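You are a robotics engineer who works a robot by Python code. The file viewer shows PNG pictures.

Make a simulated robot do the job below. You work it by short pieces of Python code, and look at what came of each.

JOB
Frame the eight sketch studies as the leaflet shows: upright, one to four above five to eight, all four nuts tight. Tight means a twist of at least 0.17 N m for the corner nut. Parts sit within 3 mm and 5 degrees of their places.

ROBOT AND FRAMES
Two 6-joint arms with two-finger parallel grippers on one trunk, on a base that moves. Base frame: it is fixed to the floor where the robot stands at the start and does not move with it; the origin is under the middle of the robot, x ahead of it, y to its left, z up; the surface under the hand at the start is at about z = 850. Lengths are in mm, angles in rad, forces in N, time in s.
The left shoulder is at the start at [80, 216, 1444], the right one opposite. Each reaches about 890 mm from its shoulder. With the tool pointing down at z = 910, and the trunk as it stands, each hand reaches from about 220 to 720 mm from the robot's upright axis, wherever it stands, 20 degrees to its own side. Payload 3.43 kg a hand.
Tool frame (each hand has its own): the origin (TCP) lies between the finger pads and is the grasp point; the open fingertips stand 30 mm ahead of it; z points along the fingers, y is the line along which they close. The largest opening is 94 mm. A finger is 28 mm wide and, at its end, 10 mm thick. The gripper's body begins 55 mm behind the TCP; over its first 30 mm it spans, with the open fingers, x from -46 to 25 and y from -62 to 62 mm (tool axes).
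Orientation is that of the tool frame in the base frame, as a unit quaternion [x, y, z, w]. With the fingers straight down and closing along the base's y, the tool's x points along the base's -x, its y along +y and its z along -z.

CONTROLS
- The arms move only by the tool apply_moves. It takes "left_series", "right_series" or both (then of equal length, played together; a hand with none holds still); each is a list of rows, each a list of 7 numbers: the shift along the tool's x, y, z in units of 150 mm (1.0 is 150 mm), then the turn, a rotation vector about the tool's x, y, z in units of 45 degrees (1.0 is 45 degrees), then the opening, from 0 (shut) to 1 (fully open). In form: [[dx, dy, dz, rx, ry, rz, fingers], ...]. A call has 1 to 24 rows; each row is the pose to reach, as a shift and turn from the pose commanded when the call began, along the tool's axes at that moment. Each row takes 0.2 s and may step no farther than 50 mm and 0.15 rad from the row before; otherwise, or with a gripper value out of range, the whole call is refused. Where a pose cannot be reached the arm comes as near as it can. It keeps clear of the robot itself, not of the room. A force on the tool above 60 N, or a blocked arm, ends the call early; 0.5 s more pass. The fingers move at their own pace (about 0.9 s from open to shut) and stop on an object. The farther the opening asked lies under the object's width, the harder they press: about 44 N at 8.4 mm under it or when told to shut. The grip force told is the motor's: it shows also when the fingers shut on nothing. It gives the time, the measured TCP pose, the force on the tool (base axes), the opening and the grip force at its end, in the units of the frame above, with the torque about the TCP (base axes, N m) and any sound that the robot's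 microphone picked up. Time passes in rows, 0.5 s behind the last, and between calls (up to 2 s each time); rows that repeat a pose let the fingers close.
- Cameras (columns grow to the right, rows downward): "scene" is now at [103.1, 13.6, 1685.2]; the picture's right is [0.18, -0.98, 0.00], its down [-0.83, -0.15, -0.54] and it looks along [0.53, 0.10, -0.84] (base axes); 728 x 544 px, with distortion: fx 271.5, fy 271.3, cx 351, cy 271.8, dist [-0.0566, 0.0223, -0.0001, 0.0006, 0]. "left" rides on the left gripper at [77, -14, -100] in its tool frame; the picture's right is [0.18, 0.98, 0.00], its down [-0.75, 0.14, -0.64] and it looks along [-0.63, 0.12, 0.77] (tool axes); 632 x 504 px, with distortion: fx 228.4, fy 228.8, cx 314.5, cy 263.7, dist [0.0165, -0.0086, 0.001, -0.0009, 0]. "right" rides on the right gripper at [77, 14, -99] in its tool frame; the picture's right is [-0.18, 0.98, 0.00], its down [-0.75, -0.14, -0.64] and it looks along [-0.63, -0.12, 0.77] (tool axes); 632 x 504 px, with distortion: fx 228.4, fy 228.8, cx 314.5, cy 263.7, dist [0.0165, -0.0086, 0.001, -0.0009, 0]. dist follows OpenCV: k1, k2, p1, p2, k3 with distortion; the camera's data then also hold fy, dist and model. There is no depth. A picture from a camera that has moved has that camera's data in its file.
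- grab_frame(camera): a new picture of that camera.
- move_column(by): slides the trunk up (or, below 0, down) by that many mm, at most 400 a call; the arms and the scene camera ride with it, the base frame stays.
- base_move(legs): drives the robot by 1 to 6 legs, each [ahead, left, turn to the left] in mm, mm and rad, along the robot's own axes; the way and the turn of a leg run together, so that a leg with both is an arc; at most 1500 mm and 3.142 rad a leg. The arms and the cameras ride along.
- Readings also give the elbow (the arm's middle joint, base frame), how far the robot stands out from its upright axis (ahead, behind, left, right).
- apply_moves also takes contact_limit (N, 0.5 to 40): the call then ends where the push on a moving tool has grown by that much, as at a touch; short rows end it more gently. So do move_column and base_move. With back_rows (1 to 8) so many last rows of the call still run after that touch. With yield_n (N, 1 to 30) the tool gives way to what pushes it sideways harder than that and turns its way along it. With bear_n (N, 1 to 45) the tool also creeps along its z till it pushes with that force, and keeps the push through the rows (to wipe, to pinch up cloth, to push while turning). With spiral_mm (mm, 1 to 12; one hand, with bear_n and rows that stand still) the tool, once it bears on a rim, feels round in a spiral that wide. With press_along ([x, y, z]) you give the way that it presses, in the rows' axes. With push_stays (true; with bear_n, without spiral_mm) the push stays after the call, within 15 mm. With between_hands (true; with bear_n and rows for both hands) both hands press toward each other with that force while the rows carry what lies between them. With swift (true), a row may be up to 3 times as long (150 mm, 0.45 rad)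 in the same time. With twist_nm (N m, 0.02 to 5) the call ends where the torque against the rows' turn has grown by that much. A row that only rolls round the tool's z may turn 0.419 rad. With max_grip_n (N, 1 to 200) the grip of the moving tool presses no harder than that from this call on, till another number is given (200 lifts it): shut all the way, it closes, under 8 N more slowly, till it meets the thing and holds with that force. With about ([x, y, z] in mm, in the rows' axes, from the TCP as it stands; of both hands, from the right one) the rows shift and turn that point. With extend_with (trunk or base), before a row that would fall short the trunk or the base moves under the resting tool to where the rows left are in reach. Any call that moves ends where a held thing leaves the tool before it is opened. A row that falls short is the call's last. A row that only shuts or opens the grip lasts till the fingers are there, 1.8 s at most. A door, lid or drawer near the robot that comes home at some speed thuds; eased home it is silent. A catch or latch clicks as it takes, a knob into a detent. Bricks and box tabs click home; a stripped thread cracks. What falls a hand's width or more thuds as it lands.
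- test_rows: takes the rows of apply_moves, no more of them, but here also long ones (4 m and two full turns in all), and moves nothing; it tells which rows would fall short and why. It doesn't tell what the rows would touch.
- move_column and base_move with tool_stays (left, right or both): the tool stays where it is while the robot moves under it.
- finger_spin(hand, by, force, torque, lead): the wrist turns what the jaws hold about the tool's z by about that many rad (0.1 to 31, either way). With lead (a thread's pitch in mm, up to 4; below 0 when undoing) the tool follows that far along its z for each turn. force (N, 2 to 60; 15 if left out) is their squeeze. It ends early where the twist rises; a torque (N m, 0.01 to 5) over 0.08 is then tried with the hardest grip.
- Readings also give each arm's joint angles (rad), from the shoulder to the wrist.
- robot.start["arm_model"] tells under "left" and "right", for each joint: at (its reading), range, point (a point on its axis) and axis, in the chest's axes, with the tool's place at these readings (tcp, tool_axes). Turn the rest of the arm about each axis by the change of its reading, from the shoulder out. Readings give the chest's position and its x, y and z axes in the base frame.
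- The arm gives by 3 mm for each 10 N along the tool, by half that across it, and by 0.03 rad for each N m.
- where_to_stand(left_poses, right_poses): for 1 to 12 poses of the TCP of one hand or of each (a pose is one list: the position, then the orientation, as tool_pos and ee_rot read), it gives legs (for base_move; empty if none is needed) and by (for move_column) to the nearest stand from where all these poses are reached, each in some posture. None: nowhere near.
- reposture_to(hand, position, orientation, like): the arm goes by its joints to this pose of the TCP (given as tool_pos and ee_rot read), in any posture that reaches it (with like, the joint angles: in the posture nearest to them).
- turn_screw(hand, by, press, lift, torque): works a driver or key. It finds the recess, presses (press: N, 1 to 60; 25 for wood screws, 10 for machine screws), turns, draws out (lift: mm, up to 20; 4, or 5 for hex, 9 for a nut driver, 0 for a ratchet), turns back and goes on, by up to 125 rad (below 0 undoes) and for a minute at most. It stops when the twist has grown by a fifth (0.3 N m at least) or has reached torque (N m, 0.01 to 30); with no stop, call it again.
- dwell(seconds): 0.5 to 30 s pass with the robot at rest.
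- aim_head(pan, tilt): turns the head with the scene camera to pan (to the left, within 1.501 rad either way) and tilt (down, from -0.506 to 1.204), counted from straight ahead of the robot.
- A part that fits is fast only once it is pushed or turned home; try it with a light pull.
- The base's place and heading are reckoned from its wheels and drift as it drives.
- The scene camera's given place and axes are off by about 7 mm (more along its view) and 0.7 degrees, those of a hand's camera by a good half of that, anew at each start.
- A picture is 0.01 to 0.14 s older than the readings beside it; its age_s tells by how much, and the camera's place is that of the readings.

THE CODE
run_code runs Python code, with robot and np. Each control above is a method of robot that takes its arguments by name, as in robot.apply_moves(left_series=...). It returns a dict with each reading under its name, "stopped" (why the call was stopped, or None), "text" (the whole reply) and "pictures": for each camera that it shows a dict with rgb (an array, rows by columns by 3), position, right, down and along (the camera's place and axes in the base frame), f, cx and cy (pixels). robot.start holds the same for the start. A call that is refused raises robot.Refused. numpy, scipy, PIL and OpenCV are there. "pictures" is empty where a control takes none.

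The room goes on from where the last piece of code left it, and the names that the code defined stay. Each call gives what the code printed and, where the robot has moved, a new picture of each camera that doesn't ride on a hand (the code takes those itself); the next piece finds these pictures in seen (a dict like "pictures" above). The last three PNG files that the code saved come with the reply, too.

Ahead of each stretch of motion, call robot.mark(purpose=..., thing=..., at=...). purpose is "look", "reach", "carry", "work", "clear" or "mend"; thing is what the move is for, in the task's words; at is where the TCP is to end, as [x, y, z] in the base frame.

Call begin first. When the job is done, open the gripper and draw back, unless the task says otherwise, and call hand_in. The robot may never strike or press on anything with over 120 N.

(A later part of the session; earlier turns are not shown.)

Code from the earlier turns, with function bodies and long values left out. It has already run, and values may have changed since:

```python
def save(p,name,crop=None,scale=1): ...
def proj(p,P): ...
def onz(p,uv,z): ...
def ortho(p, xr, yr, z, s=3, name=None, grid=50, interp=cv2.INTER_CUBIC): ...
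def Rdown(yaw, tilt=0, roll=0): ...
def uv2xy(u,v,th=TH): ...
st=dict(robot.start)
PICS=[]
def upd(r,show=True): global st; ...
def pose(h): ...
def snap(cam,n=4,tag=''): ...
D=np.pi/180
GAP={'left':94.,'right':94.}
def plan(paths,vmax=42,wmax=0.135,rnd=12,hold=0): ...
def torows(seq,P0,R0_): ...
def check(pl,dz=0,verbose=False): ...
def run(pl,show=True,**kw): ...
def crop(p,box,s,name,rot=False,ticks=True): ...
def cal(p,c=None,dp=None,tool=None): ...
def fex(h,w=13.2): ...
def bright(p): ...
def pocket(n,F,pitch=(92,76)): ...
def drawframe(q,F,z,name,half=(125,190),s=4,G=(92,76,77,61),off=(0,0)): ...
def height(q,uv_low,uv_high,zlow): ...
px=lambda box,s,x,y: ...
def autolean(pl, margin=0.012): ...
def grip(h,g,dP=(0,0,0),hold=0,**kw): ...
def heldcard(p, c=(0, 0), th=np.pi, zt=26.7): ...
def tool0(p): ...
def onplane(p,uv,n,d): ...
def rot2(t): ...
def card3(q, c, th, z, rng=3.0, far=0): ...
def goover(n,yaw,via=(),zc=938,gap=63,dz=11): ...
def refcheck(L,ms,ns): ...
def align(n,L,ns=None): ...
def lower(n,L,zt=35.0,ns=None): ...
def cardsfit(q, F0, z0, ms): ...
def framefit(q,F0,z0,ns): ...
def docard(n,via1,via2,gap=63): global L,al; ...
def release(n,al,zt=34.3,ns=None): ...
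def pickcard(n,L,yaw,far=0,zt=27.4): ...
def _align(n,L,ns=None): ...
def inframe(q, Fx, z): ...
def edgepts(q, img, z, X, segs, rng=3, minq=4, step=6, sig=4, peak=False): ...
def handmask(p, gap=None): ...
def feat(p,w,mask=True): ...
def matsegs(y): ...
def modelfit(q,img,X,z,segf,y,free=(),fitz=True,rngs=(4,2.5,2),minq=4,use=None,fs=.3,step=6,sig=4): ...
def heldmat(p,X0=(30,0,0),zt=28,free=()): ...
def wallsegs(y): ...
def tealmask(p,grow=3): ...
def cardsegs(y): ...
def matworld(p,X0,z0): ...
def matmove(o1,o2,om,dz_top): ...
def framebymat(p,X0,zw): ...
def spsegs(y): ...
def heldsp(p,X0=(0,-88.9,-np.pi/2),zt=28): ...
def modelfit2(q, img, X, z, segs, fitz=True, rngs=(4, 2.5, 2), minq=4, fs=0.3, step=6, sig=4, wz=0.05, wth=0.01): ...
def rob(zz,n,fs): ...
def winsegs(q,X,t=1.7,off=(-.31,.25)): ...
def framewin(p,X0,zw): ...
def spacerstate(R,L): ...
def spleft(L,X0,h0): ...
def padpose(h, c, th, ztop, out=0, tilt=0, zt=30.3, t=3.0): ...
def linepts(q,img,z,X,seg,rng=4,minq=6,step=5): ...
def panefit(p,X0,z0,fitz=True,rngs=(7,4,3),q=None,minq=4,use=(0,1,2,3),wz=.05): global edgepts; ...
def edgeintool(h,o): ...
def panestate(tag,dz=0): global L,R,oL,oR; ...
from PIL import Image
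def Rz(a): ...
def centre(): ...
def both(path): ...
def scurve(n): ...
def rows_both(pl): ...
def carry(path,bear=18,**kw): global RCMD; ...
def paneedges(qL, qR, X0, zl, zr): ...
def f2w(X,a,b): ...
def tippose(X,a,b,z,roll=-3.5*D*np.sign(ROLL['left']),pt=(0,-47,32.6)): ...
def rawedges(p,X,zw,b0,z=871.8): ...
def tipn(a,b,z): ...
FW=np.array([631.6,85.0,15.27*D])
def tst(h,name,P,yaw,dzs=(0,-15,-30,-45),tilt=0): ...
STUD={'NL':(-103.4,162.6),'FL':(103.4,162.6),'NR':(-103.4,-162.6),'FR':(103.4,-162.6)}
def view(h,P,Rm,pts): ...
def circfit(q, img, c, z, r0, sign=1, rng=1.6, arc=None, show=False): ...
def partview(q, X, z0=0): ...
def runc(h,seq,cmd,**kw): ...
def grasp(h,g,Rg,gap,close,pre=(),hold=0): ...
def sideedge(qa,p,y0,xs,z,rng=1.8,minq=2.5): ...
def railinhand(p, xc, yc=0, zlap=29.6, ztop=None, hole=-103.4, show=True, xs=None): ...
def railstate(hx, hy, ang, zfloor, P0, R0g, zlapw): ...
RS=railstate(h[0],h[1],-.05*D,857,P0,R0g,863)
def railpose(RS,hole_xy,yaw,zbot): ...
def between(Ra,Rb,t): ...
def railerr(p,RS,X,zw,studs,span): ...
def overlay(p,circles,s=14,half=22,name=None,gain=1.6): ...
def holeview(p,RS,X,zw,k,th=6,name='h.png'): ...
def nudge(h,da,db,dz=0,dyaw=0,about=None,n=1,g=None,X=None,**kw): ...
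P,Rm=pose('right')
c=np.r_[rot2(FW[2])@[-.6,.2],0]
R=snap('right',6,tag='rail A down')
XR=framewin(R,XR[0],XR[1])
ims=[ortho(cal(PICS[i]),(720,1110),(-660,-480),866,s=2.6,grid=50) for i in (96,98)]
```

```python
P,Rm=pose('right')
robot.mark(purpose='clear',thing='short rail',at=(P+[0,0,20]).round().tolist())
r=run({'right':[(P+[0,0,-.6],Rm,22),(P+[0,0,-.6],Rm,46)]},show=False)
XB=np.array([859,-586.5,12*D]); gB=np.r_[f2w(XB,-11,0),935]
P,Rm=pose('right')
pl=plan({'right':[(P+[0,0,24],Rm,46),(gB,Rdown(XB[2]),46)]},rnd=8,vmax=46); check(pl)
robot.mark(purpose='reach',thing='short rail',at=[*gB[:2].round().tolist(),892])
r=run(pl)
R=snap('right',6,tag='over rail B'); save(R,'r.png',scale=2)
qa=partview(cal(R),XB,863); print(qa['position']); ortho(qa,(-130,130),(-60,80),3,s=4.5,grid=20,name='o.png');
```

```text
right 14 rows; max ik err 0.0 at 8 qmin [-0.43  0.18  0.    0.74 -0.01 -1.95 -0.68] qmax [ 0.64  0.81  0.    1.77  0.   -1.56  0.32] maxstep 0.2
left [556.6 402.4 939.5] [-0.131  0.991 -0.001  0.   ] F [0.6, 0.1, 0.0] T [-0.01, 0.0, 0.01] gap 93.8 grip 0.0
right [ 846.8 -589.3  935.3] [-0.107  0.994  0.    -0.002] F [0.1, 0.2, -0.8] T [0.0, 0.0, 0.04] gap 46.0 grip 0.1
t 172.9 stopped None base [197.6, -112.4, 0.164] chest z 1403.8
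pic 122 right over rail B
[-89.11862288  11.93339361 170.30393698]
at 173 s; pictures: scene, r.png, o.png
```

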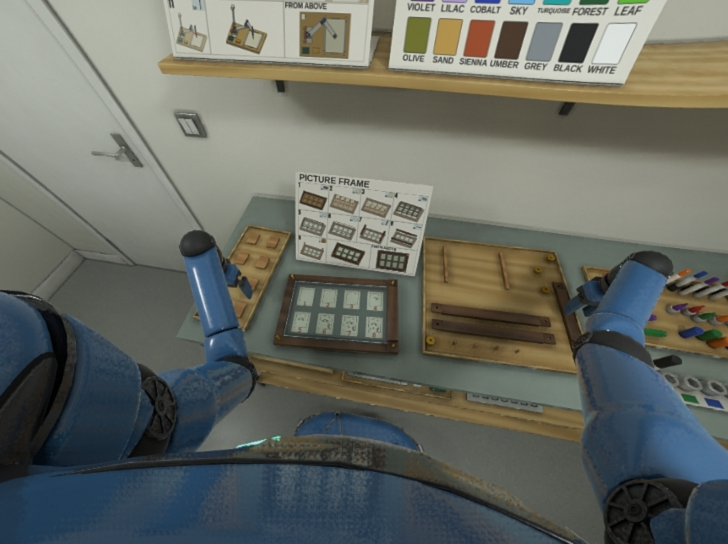

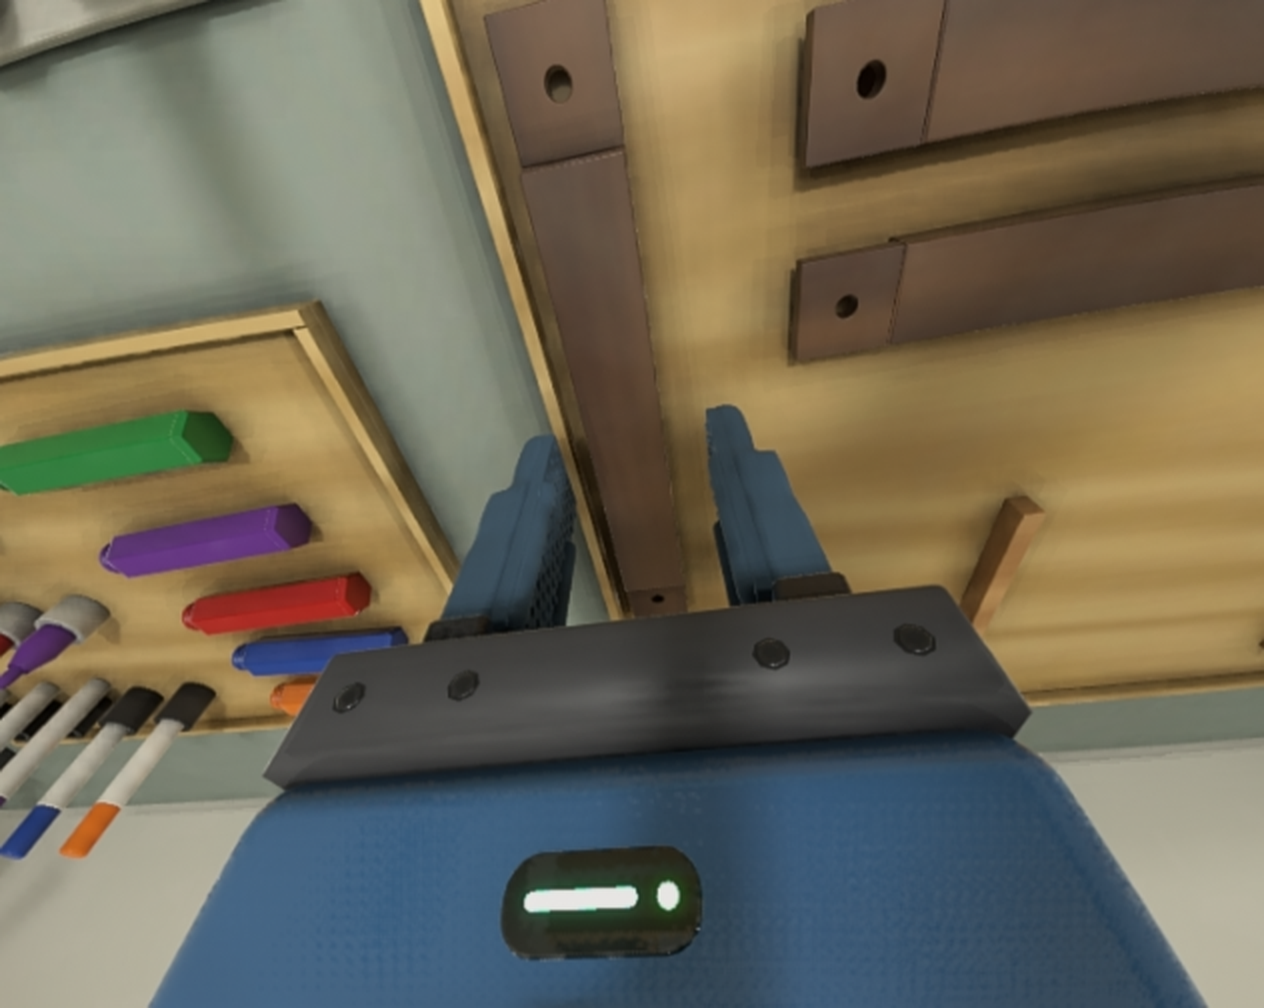

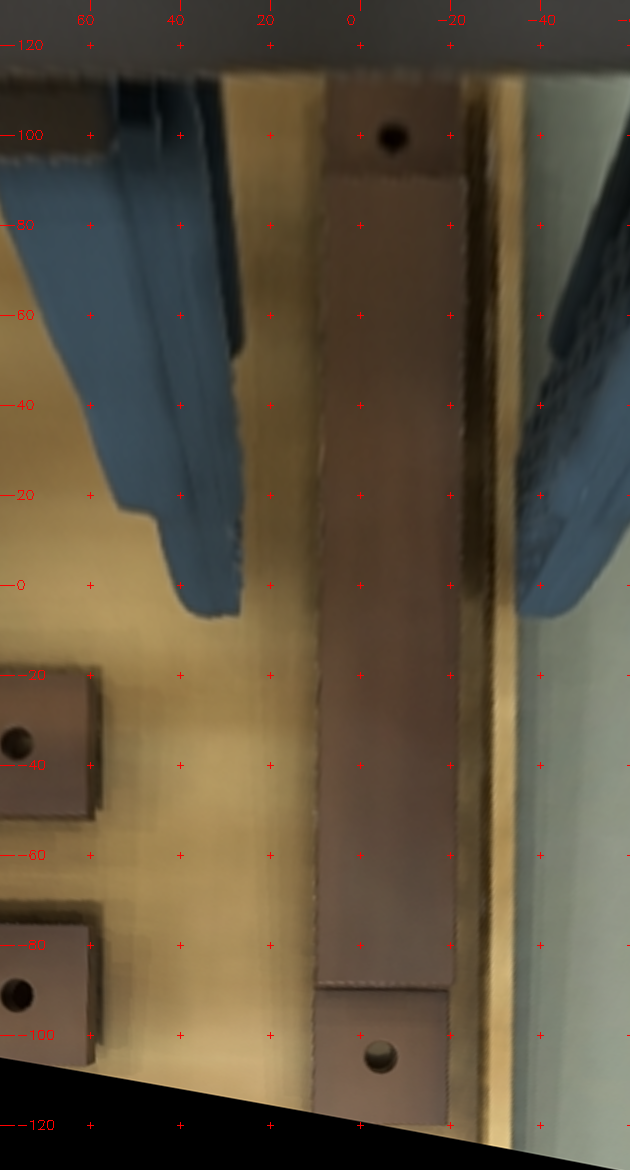

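```python
q=cal(R); img=feat(R,(.5,.3,.2),mask=False)
for z in (861,863,865):
    h1=circfit(q,img,onz(q,(279,41.5),z)[0,:2],z,3.5,sign=0,rng=1)[0]; h2=circfit(q,img,onz(q,(329,299.5),z)[0,:2],z,3.3)[0]
    d=h2[:2]-h1[:2]; print(z,h1.round(2),h2.round(2),np.linalg.norm(d).round(2),(np.arctan2(d[1],d[0])/D).round(2))
zl=863.2
h1=circfit(q,img,onz(q,(279,41.5),zl)[0,:2],zl,3.5,sign=0,rng=1)[0]; h2=circfit(q,img,onz(q,(329,299.5),zl)[0,:2],zl,3.3)[0]
d=h2[:2]-h1[:2]; thB=np.arctan2(d[1],d[0]); XB=np.r_[h1[:2]+103.4*d/np.linalg.norm(d),thB]; qa=partview(q,XB,zl); print(XB,qa['position'])
p=PICS[98]; q8=cal(p); h8=circfit(q8,feat(p,(.5,.3,.2),mask=False),onz(q8,proj(q8,np.array([757,-612,866.])),zl)[0,:2],zl,3.4)[0]; print(h8)
X8=np.r_[h8[:2]+103.4*d/np.linalg.norm(d),thB]; q8=partview(q8,X8,zl); print(q8['position'])
Image.fromarray(np.vstack([ortho(qa,(-125,-75),(-45,30),0,s=12,grid=10),ortho(q8,(-125,-75),(-45,30),0,s=12,grid=10)])).save('o.png')
```

```text
861 [ 757.1  -613.32    3.78] [ 963.41 -572.24    3.14] 210.36 11.26
863 [ 757.24 -613.09    3.74] [ 961.16 -572.49    3.11] 207.92 11.26
865 [ 757.38 -612.86    3.69] [ 958.9  -572.73    3.07] 205.48 11.26
[ 858.66765211 -592.87395391    0.1965395 ] [-87.69451074  16.96914514 170.10393698]
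[ 758.35921298 -614.53318045    3.32730757]
[-181.77628264  173.2263177   181.78510453]
at 173 s; pictures: o.png
```

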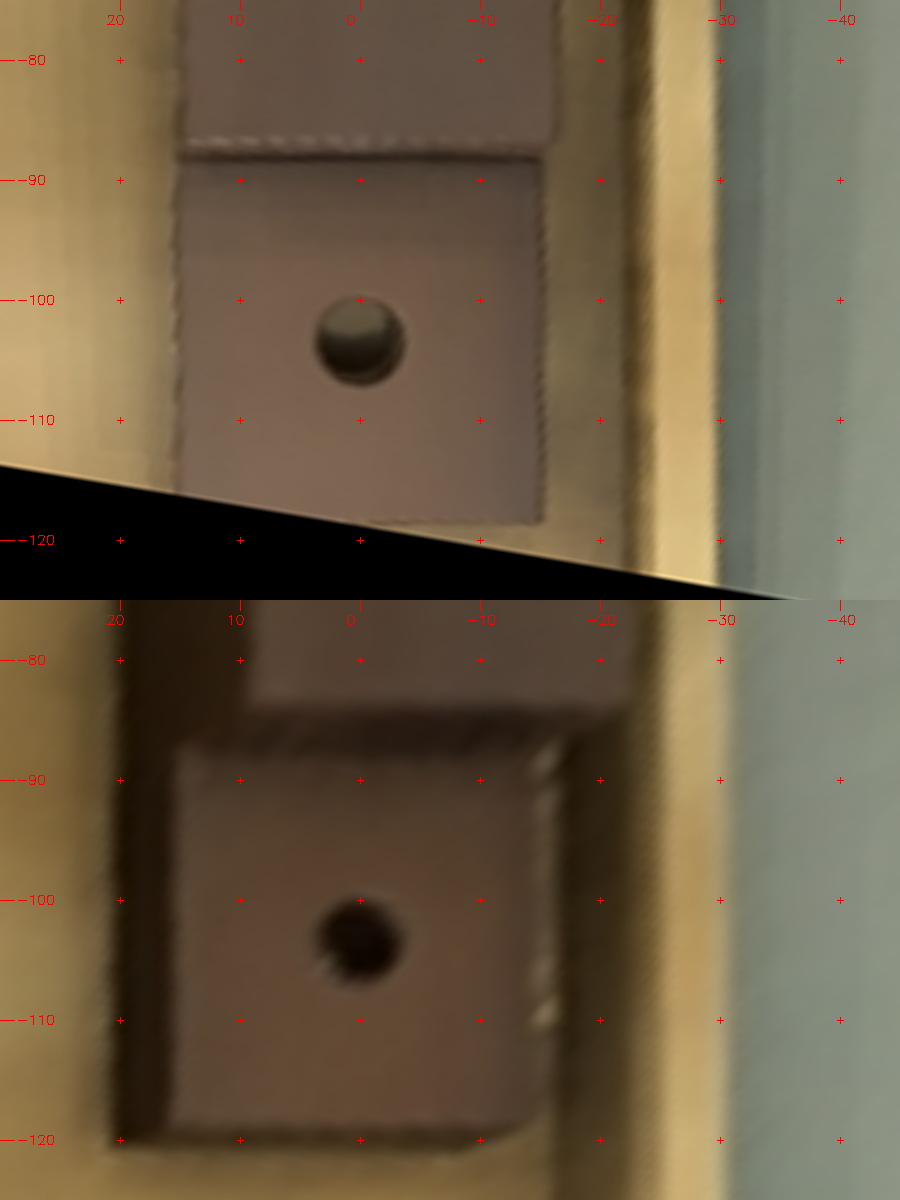

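```python
g=np.r_[f2w(XB,-11,6.3),898.6]; Rg=Rdown(XB[2])
robot.mark(purpose='reach',thing='short rail',at=(g-[0,0,6]).round().tolist())
r=run({'right':[(g+[0,0,16],Rg,48),(g+[0,0,4],Rg,48),(g,Rg,48)]})
R=snap('right',4,tag='at rail B'); qa=partview(cal(R),XB,863.2); print(qa['position']); ortho(qa,(-130,60),(-60,80),3,s=5,grid=20,name='o.png');
```

```text
left [556.6 402.5 939.6] [-0.131  0.991 -0.001  0.   ] F [-0.4, -0.8, 0.1] T [0.0, 0.0, 0.01] gap 93.8 grip 0.1
right [ 848.5 -589.5  899.5] [-0.096  0.995  0.001  0.002] F [0.3, 0.8, 0.4] T [0.01, -0.04, -0.03] gap 47.8 grip 0.0
t 174.0 stopped None base [197.6, -112.4, 0.164] chest z 1403.8
pic 123 right at rail B
[-86.59825224  18.02259741 133.69132526]
at 174 s; pictures: scene, o.png
```

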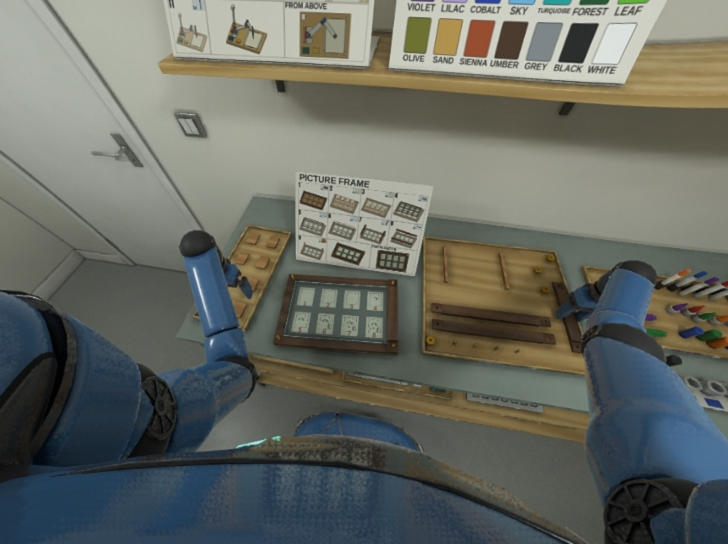

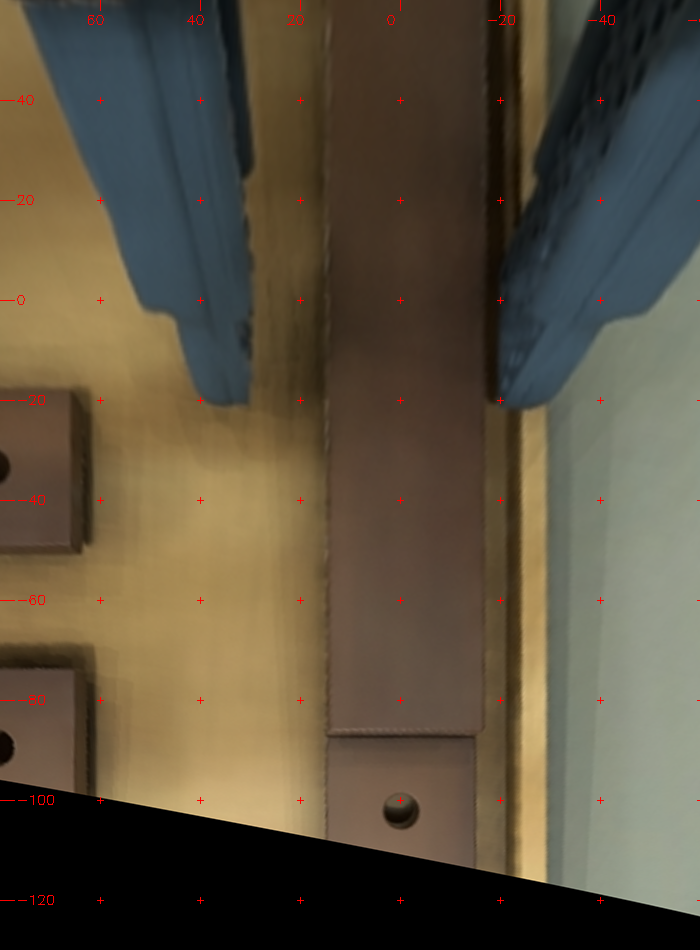

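```python
P,Rm=pose('right'); e=np.r_[rot2(XB[2])@[-1.2,1.2],0]
r=run({'right':[(P+e+[0,0,-1.9],Rm,48),(P+e+[0,0,-1.9],Rm,35),(P+e+[0,0,-1.9],Rm,35),(P+e+[0,0,-5],Rm,35),(P+e+[0,0,-7.6],Rm,35)]})
R=snap('right',4,tag='in gap rail B'); qa=partview(cal(R),XB,863.2); a=ortho(qa,(-130,60),(-60,80),3,s=5,grid=20)
if np.linalg.norm(st['right_wrist_force'])<3:
    P,Rm=pose('right'); r=run({'right':[(P,Rm,22)]})
    R=snap('right',6,tag='rail B gripped'); qa=partview(cal(R),XB,863.2); a=np.hstack([a,ortho(qa,(-130,60),(-60,80),3,s=5,grid=20)])
    h,eA,eB,qt=railinhand(R,11,zlap=pose('right')[0][2]-863.2,ztop=pose('right')[0][2]-870)
Image.fromarray(a).save('o.png')
```

```text
left [556.6 402.5 939.5] [-0.131  0.991 -0.001  0.   ] F [-0.3, 0.3, 1.1] T [0.0, 0.03, 0.02] gap 93.8 grip 0.1
right [ 848.3 -586.9  889.9] [-0.096  0.995  0.     0.002] F [0.9, -0.6, -0.1] T [-0.01, 0.0, 0.03] gap 34.9 grip 0.1
t 175.7 stopped None base [197.6, -112.4, 0.164] chest z 1403.8
pic 124 right in gap rail B
left [556.6 402.5 939.6] [-0.131  0.991 -0.001  0.   ] F [0.2, 1.0, 0.5] T [0.0, 0.03, 0.0] gap 93.8 grip 0.1
right [ 848.3 -587.1  889.6] [-0.097  0.995  0.001  0.001] F [0.0, -0.1, 0.5] T [-0.02, 0.03, 0.02] gap 29.9 grip 35.6
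t 176.4 stopped None base [197.6, -112.4, 0.164] chest z 1403.8
pic 125 right rail B gripped
hole [-92.57   0.47   3.7 ] 0.04
[[-72.57 -67.57 -62.57 -57.57 -52.57 -47.57 -42.57 -37.57 -32.57 -27.57 -22.57]
 [ 15.77  15.66  15.65  15.73  15.74  15.76  15.6   15.25  15.38  15.46  14.47]
 [ 31.45  36.96  32.71  20.44  22.21  19.93  27.47  28.    25.64  11.73  11.72]]
[[-72.57 -67.57 -62.57 -57.57 -52.57 -47.57 -42.57 -37.57 -32.57 -27.57 -22.57  45.    50.    55.    60.    65.  ]
 [-15.01 -14.9  -14.95 -14.95 -14.88 -14.91 -14.86 -14.84 -14.85 -14.89 -14.9  -15.61 -15.12 -15.46 -15.16 -14.64]
 [ 29.98  37.08  27.45  34.11  27.75  27.75  32.92  39.6   40.05  27.91  20.95  11.12  12.27  16.08   9.42   9.01]]
at 176 s; pictures: scene, o.png
```

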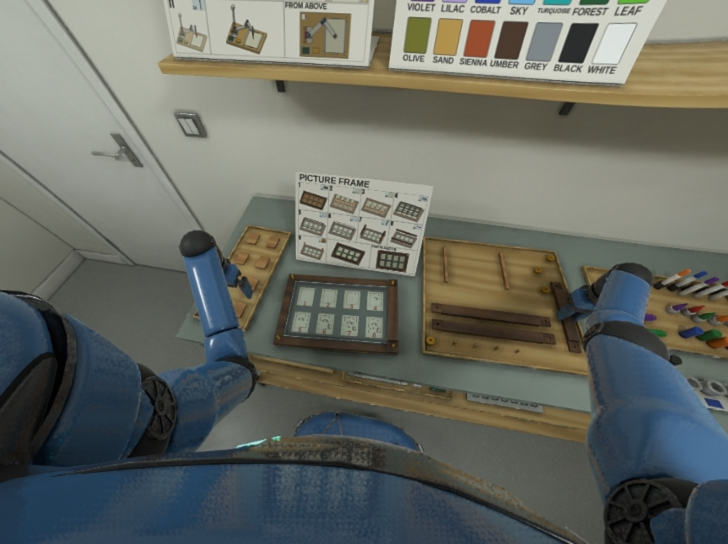

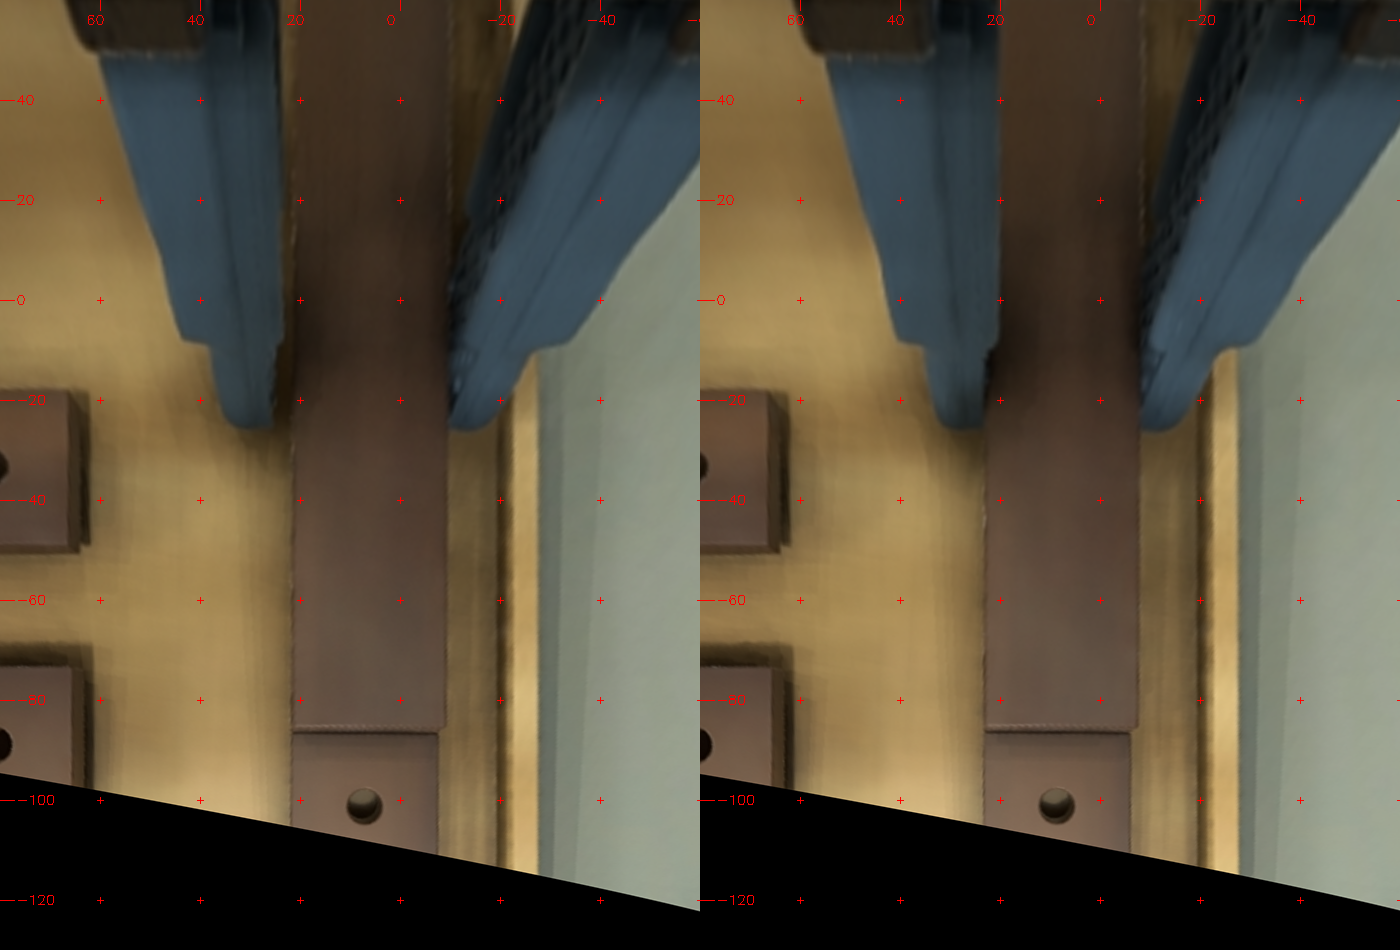

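```python
P0,R0g=pose('right'); RS=railstate(h[0]-.2,h[1],-.1*D,856.7,P0,R0g,863.2); print(RS)
FW=np.array([631.9,84.0,15.27*D]); ZW=874.5; ZS=ZW+23.7
Ph,Rh=railpose(RS,f2w(FW,*STUD['NL']),FW[2],ZS+3.5); print(Ph)
v1=np.r_[uv2xy(705,-560),938]; v2=np.r_[uv2xy(645,-290),941]
pl=plan({'right':[(P0+[0,0,24],R0g,22),(v1,between(R0g,Rh,.2),22),(v2,between(R0g,Rh,.5),22),(np.r_[Ph[:2],941],Rh,22),(Ph,Rh,22,.5)]},rnd=10,vmax=46)
check(pl)
t=robot.test_rows(right_series=torows(pl['right'],*pose('right'))); print(t['text'])
```

```text
{'R': array([[-0.9999961 , -0.0017414 , -0.00218523],
       [-0.00174533,  0.99999686,  0.00179701],
       [ 0.0021821 ,  0.00180082, -0.999996  ]]), 'hole': array([92.78774421,  0.45867966, 32.89997399])}
[578.86378905 237.70199562 934.80178085]
right 21 rows; max ik err 0.0 at 10 qmin [-0.95  0.15  0.    0.67 -0.   -1.98 -0.66] qmax [ 0.63  0.85  0.    1.83  0.   -1.48  0.85] maxstep 0.31
every row is in reach
at 176 s; pictures: scene
```

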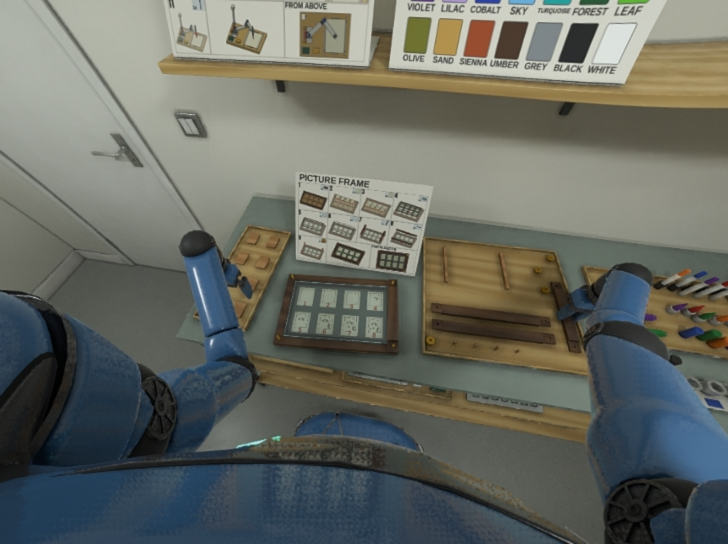

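```python
Ph,Rh=railpose(RS,f2w(FW,*STUD['NL']),FW[2],ZS+5)
pl=plan({'right':[(P0+[0,0,24],R0g,22),(v1,between(R0g,Rh,.2),22),(v2,between(R0g,Rh,.5),22),(np.r_[Ph[:2],941],Rh,22),(Ph,Rh,22,.5)]},rnd=10,vmax=46)
robot.mark(purpose='carry',thing='short rail',at=(Ph-[0,0,29]).round().tolist())
r=run(pl)
R=snap('right',6,tag='rail B over studs'); save(R,'r.png',scale=2)
h2,eA,eB,qt=railinhand(R,11,zlap=26.4,ztop=19.6)
XR=framewin(R,FW,ZW)
E=railerr(R,RS,XR[0],XR[1],('NL','FL'),206.8); holeview(R,RS,XR[0],XR[1],'NL',th=6.5);
```

```text
left [556.6 402.3 939.6] [-0.131  0.991 -0.001  0.   ] F [-0.3, -0.2, 0.9] T [-0.02, 0.01, 0.01] gap 93.8 grip 0.1
right [579.5 238.4 937. ] [-0.13   0.992  0.003  0.002] F [-0.7, 0.0, -0.3] T [0.03, 0.02, -0.04] gap 29.9 grip 35.5
t 181.2 stopped None base [197.6, -112.5, 0.164] chest z 1403.8
pic 126 right rail B over studs
hole [-92.49   0.43   3.6 ] 0.04
[[-72.49 -67.49 -62.49 -57.49 -52.49 -47.49 -42.49 -37.49 -32.49 -27.49 -22.49]
 [ 16.43  16.52  16.55  16.54  16.53  16.5   16.59  16.62  16.65  16.64  16.61]
 [ 44.87  45.12  49.54  44.59  47.06  49.99  48.7   49.07  45.05  56.24  59.  ]]
[[-72.49 -67.49 -62.49 -57.49 -52.49 -47.49 -42.49 -37.49 -32.49 -27.49 -22.49  45.    50.    55.    60.    65.  ]
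 [-14.83 -14.78 -14.77 -14.81 -14.79 -14.8  -14.83 -14.8  -14.82 -14.88 -14.85 -14.9  -14.82 -14.98 -14.52 -14.7 ]
 [ 40.01  94.57  97.71 100.26 106.89 100.23 111.16 120.1  112.39 102.73  73.43  23.39  28.24  23.05   7.22   8.51]]
frame by windows [630.95  86.85] 15.36 874.2 29 0.28
NL hole-stud (a,b), bottom over stud top [ 1.31 -1.5   5.76]
FL hole-stud (a,b), bottom over stud top [ 1.3  -3.41  6.29]
rail roll deg 0.21 pitch 0.15
at 181 s; pictures: scene, r.png, h.png
```

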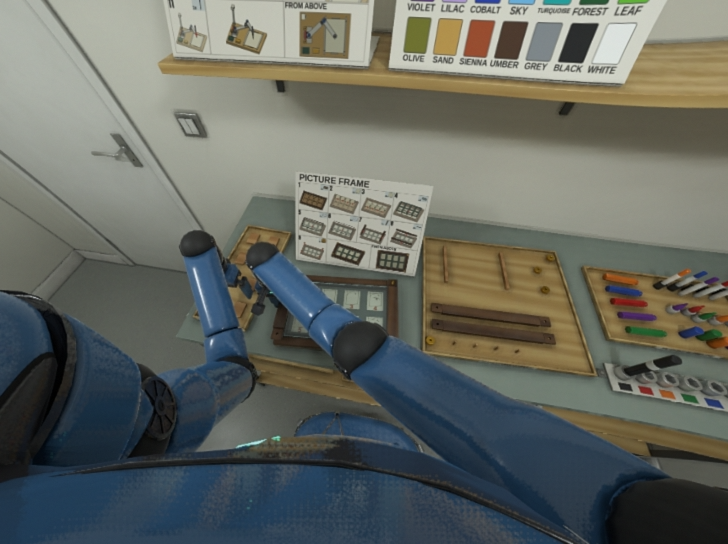

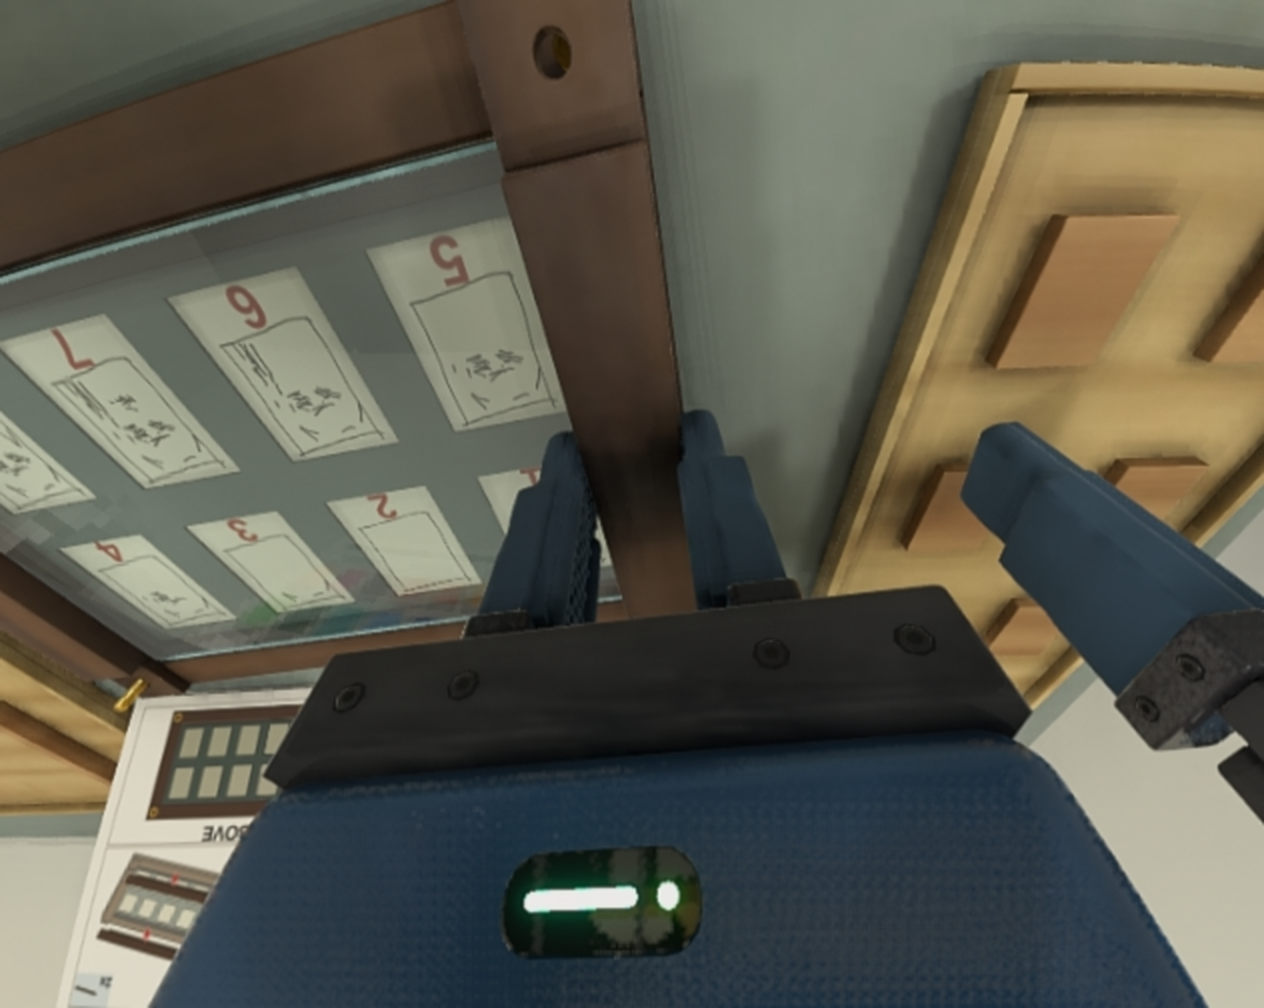

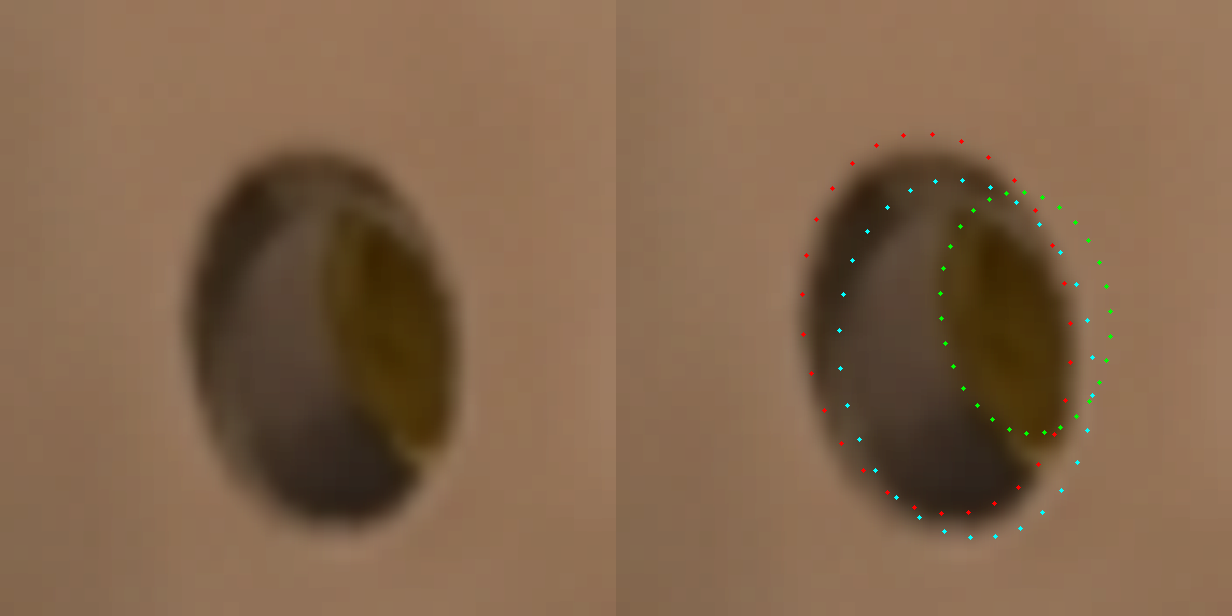

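```python
STUD={'NL':(-103.4,162.9),'FL':(103.4,162.9),'NR':(-103.4,-162.9),'FR':(103.4,-162.9)}
RS=railstate(-92.5,.45,-.03*D,856.7,P0,R0g,863.2)
def railfix(RS,E,span,dz=0,along='a'):
    # shift of the first hole and turn about it that bring both holes onto their studs
    P,Rm=pose('right'); h1=P+Rm@RS['hole']
    dy=-(E[1,1]-E[0,1])/span if along=='a' else (E[1,0]-E[0,0])/span
    print('shift',-E[0,:2].round(2),'turn deg',round(dy/D,2))
    return nudge('right',-E[0,0],-E[0,1],dz,dy,about=h1)
E=railerr(R,RS,XR[0],XR[1],('NL','FL'),206.8)
r=railfix(RS,E,206.8,dz=-3)
R=snap('right',6,tag='rail B aligned'); XR=framewin(R,XR[0],XR[1])
E=railerr(R,RS,XR[0],XR[1],('NL','FL'),206.8); holeview(R,RS,XR[0],XR[1],'NL',th=6.5);
```

```text
NL hole-stud (a,b), bottom over stud top [ 1.58 -1.83  5.77]
FL hole-stud (a,b), bottom over stud top [ 1.57 -3.48  6.29]
rail roll deg 0.21 pitch 0.15
shift [-1.58  1.83] turn deg 0.46
left [556.4 402.9 939.3] [-0.131  0.991 -0.001  0.   ] F [0.4, 0.4, 0.9] T [-0.04, 0.0, -0.01] gap 93.8 grip 0.1
right [579.6 238.7 936.8] [-0.13   0.991  0.002  0.002] F [0.7, -1.0, -0.1] T [0.0, 0.03, -0.05] gap 29.9 grip 36.0
t 181.5 stopped None base [197.6, -112.5, 0.164] chest z 1403.8
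pic 127 right rail B aligned
frame by windows [630.95  86.91] 15.36 874.52 29 0.29
NL hole-stud (a,b), bottom over stud top [ 1.72 -1.72  5.27]
FL hole-stud (a,b), bottom over stud top [ 1.71 -3.31  5.75]
rail roll deg 0.09 pitch 0.13
at 182 s; pictures: scene, h.png
```

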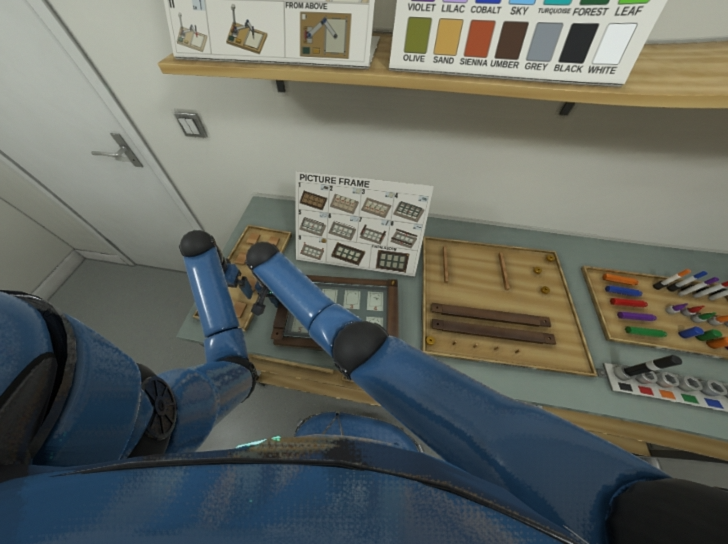

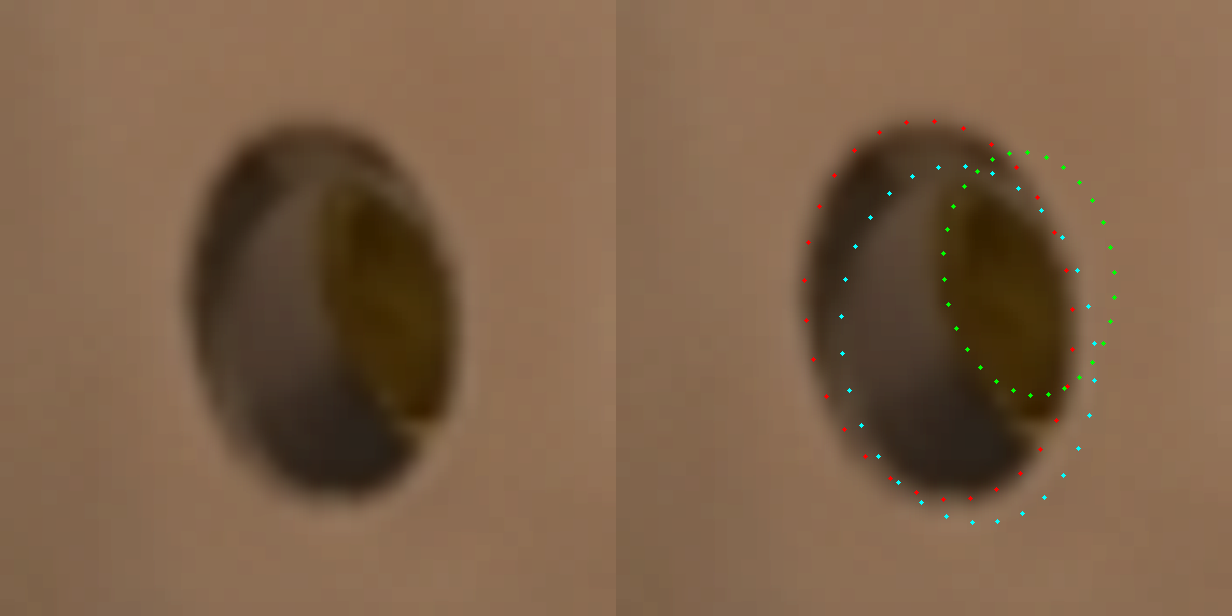

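```python
print(r['text'])
g_=robot.grab_frame(camera='right'); print(g_['text']); print({k:v for k,v in g_['pictures']['right'].items() if k!='rgb'})
print(PICS[127]['position'],PICS[126]['position'])
Image.fromarray(np.hstack([crop(g_['pictures']['right'],(250,0,300,50),12,None),crop(PICS[127],(250,0,300,50),12,None)])).save('a.png')
```

```text
time: 181.5
left_tool_pos: [556.4, 402.9, 939.3]
left_ee_rot: [-0.131, 0.991, -0.001, 0.0]
left_wrist_force: [0.4, 0.4, 0.9]
left_ft_torque: [-0.04, 0.0, -0.01]
left_finger_gap: 93.8
left_grip_force: 0.1
left_joint angles: [0.578, 0.23, 0.0, 1.726, 0.0, -1.958, -0.475]
left_elbow: [327.2, 194.3, 1057.6]
right_tool_pos: [579.6, 238.7, 936.8]
right_ee_rot: [-0.13, 0.991, 0.002, 0.002]
right_wrist_force: [0.7, -1.0, -0.1]
right_ft_torque: [0.0, 0.03, -0.05]
right_finger_gap: 29.9
right_grip_force: 36.0
right_joint angles: [-0.955, 0.843, 0.0, 0.689, 0.0, -1.525, 0.855]
right_elbow: [438.8, -46.4, 1193.0]
right hand out of reach, approached as far as the arm can: row 1 (row 1: the arm would meet the robot's body; short by 4.0 mm and 0.0 rad)
right joints allow a turn about the tool's z of: [2.094, -3.84]
trunk travel left (down, up): [-735.0, 105.0]
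robot x, y, heading: [197.6, -112.5, 0.164]
stands out: [491.0, 334.0, 513.0, 364.0]
chest position: [195.9, -111.8, 1403.8]
chest axes: [[0.9869, 0.1611, -0.0002], [-0.1611, 0.9869, -0.0005], [0.0002, 0.0005, 1.0]]
head pan, tilt: [0.185, 1.002]
stops so far: 1
taken
{'position': array([ 502.1,  231.8, 1035.2]), 'right': array([-0.0758,  0.9971,  0.0047]), 'down': array([0.763, 0.055, 0.644]), 'along': array([ 0.6419,  0.0524, -0.765 ]), 'f': 228.4, 'cx': 314.5, 'cy': 263.7, 'fy': 228.8, 'dist': array([ 0.0165, -0.0086,  0.001 , -0.0009,  0.    ]), 'model': 'radial', 'age_s': 0.027}
[ 502.1  231.8 1035.2] [ 502.1  231.3 1035.4]
at 182 s; pictures: a.png
```

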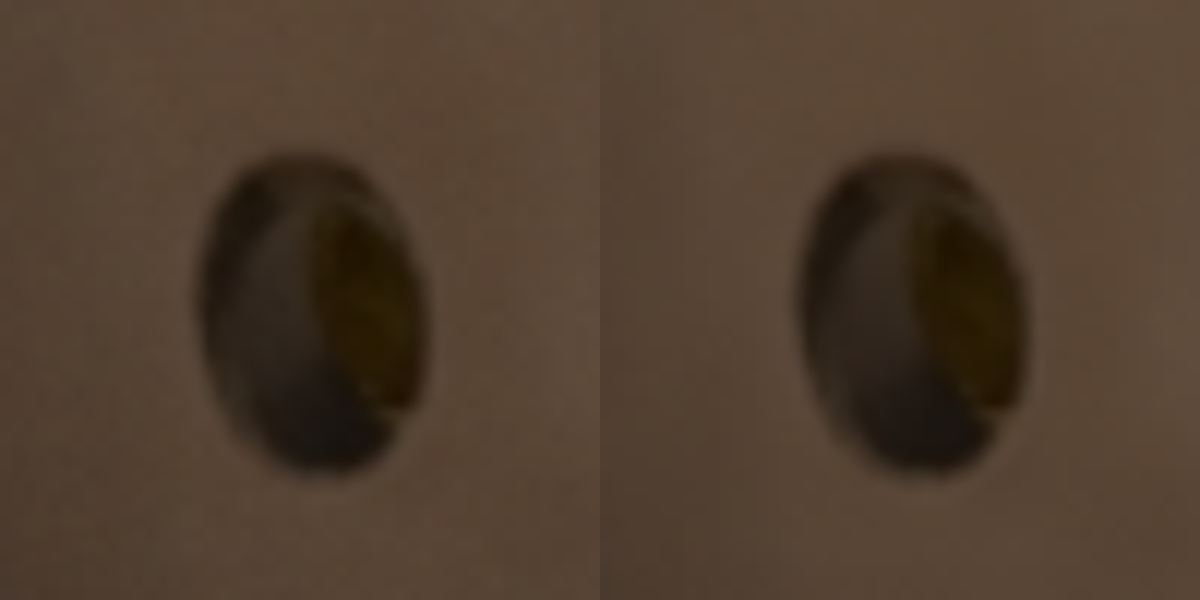

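```python
_upd=upd
def upd(r,show=True):
    _upd(r,show)
    for l in r['text'].split('\n'):
        if any(w in l for w in ('out of reach','sound','heard','thud','click','crack','slid','left the')): print('!!',l)
    return r
P,Rm=pose('right'); Pl,Rl=pose('left')
def T(da,db,dz,dy=0,lmove=None):
    tgt=(P+np.r_[rot2(FW[2])@[da,db],dz],Rz(dy)@Rm,22)
    kw={'right_series':torows([(P,Rm,22),tgt],P,Rm)}
    if lmove is not None: kw['left_series']=torows([(Pl+np.r_[rot2(FW[2])@lmove[:2],lmove[2]],Rl,94)]*2,Pl,Rl)
    print((da,db,dz,lmove),robot.test_rows(**kw)['text'][:400])
T(0,0,-5);T(0,0,-29);T(0,3,0);T(-2,0,0);T(2,0,0);T(0,0,5);T(-1.6,2.6,-29,.008);T(-1.6,2.6,-29,.008,np.array([0,45,0]));T(-1.6,2.6,-3,.008,np.array([0,45,0]))
```

```text
(0, 0, -5, None) right hand would fall short: row 2 (row 2: the arm would meet the robot's body; short by 4.0 mm and 0.0 rad; another posture of the arm reaches the last pose; with extend_with the robot looks for a place from which the rows are in reach)
(0, 0, -29, None) right hand would fall short: row 2 (row 2: the arm would meet the robot's body; short by 29.0 mm and 0.0 rad; the last pose is in reach with the trunk moved by -50.0 mm; with extend_with the robot looks for a place from which the rows are in reach)
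(0, 3, 0, None) every row is in reach
(-2, 0, 0, None) every row is in reach
(2, 0, 0, None) every row is in reach
(0, 0, 5, None) every row is in reach
(-1.6, 2.6, -29, None) right hand would fall short: row 2 (row 2: the arm would meet the robot's body; short by 29.0 mm and 0.0 rad; no clear posture reaches the last pose from here; it does with the base 71.0 mm ahead and 71.0 to the left; it does with the tool turned by [0.227, -0.122, 0.0] rad about the base axes; with extend_with the robot looks for a place from which the rows are in reach)
(-1.6, 2.6, -29, array([ 0, 45,  0])) right hand would fall short: row 2 (row 2: the arm would meet the robot's body; short by 29.0 mm and 0.0 rad; no clear posture reaches the last pose from here; it does with the base 71.0 mm ahead and 71.0 to the left; it does with the tool turned by [0.227, -0.122, 0.0] rad about the base axes; with extend_with the robot looks for a place from which the rows are in reach)
(-1.6, 2.6, -3, array([ 0, 45,  0])) right hand would fall short: row 2 (row 2: the arm would meet the robot's body; short by 4.0 mm and 0.0 rad; no clear posture reaches the last pose from here; it does with the base 71.0 mm ahead and 71.0 to the left; it does with the tool turned by [0.244, 0.07, 0.0] rad about the base axes; with extend_with the robot looks for a place from which the rows are in reach)
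at 182 s; pictures: scene
```

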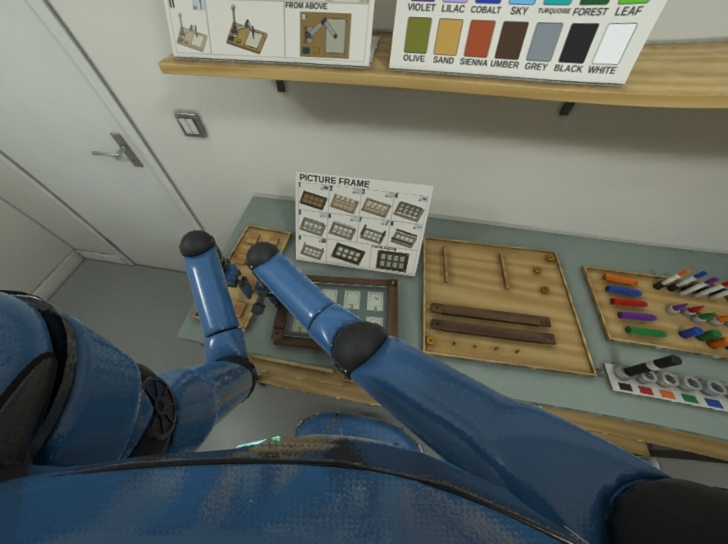

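```python
robot.mark(purpose='carry',thing='short rail',at=[578,241,908])
r=upd(robot.base_move(legs=[[0,50,0]],tool_stays='right')); STAND=5
print(st['right_joint angles'])
R=snap('right',6,tag='rail B after shift'); XR=framewin(R,XR[0],XR[1])
E=railerr(R,RS,XR[0],XR[1],('NL','FL'),206.8); holeview(R,RS,XR[0],XR[1],'NL',th=6.5); save(R,'r.png')
P,Rm=pose('right'); T(-E[0,0],-E[0,1],-30)
```

```text
left [548.9 450.  940.1] [-0.131  0.991 -0.001  0.   ] F [0.3, 0.3, -0.8] T [0.01, 0.01, 0.03] gap 93.8 grip 0.1
right [580.1 237.8 935.6] [-0.13   0.992  0.003  0.002] F [0.4, 0.2, -1.0] T [-0.03, -0.01, -0.01] gap 29.9 grip 35.4
t 183.3 stopped None base [187.0, -63.6, 0.161] chest z 1404.4
[-0.902, 0.66, 0.0, 1.03, 0.0, -1.684, 0.803]
pic 128 right rail B after shift
frame by windows [630.99  87.24] 15.34 872.92 28 0.29
NL hole-stud (a,b), bottom over stud top [ 1.8  -2.97  5.64]
FL hole-stud (a,b), bottom over stud top [ 1.8  -4.55  6.17]
rail roll deg 0.21 pitch 0.15
(np.float64(-1.8049549084395977), np.float64(2.9664863461603943), -30, None) every row is in reach
at 183 s; pictures: scene, h.png, r.png
```

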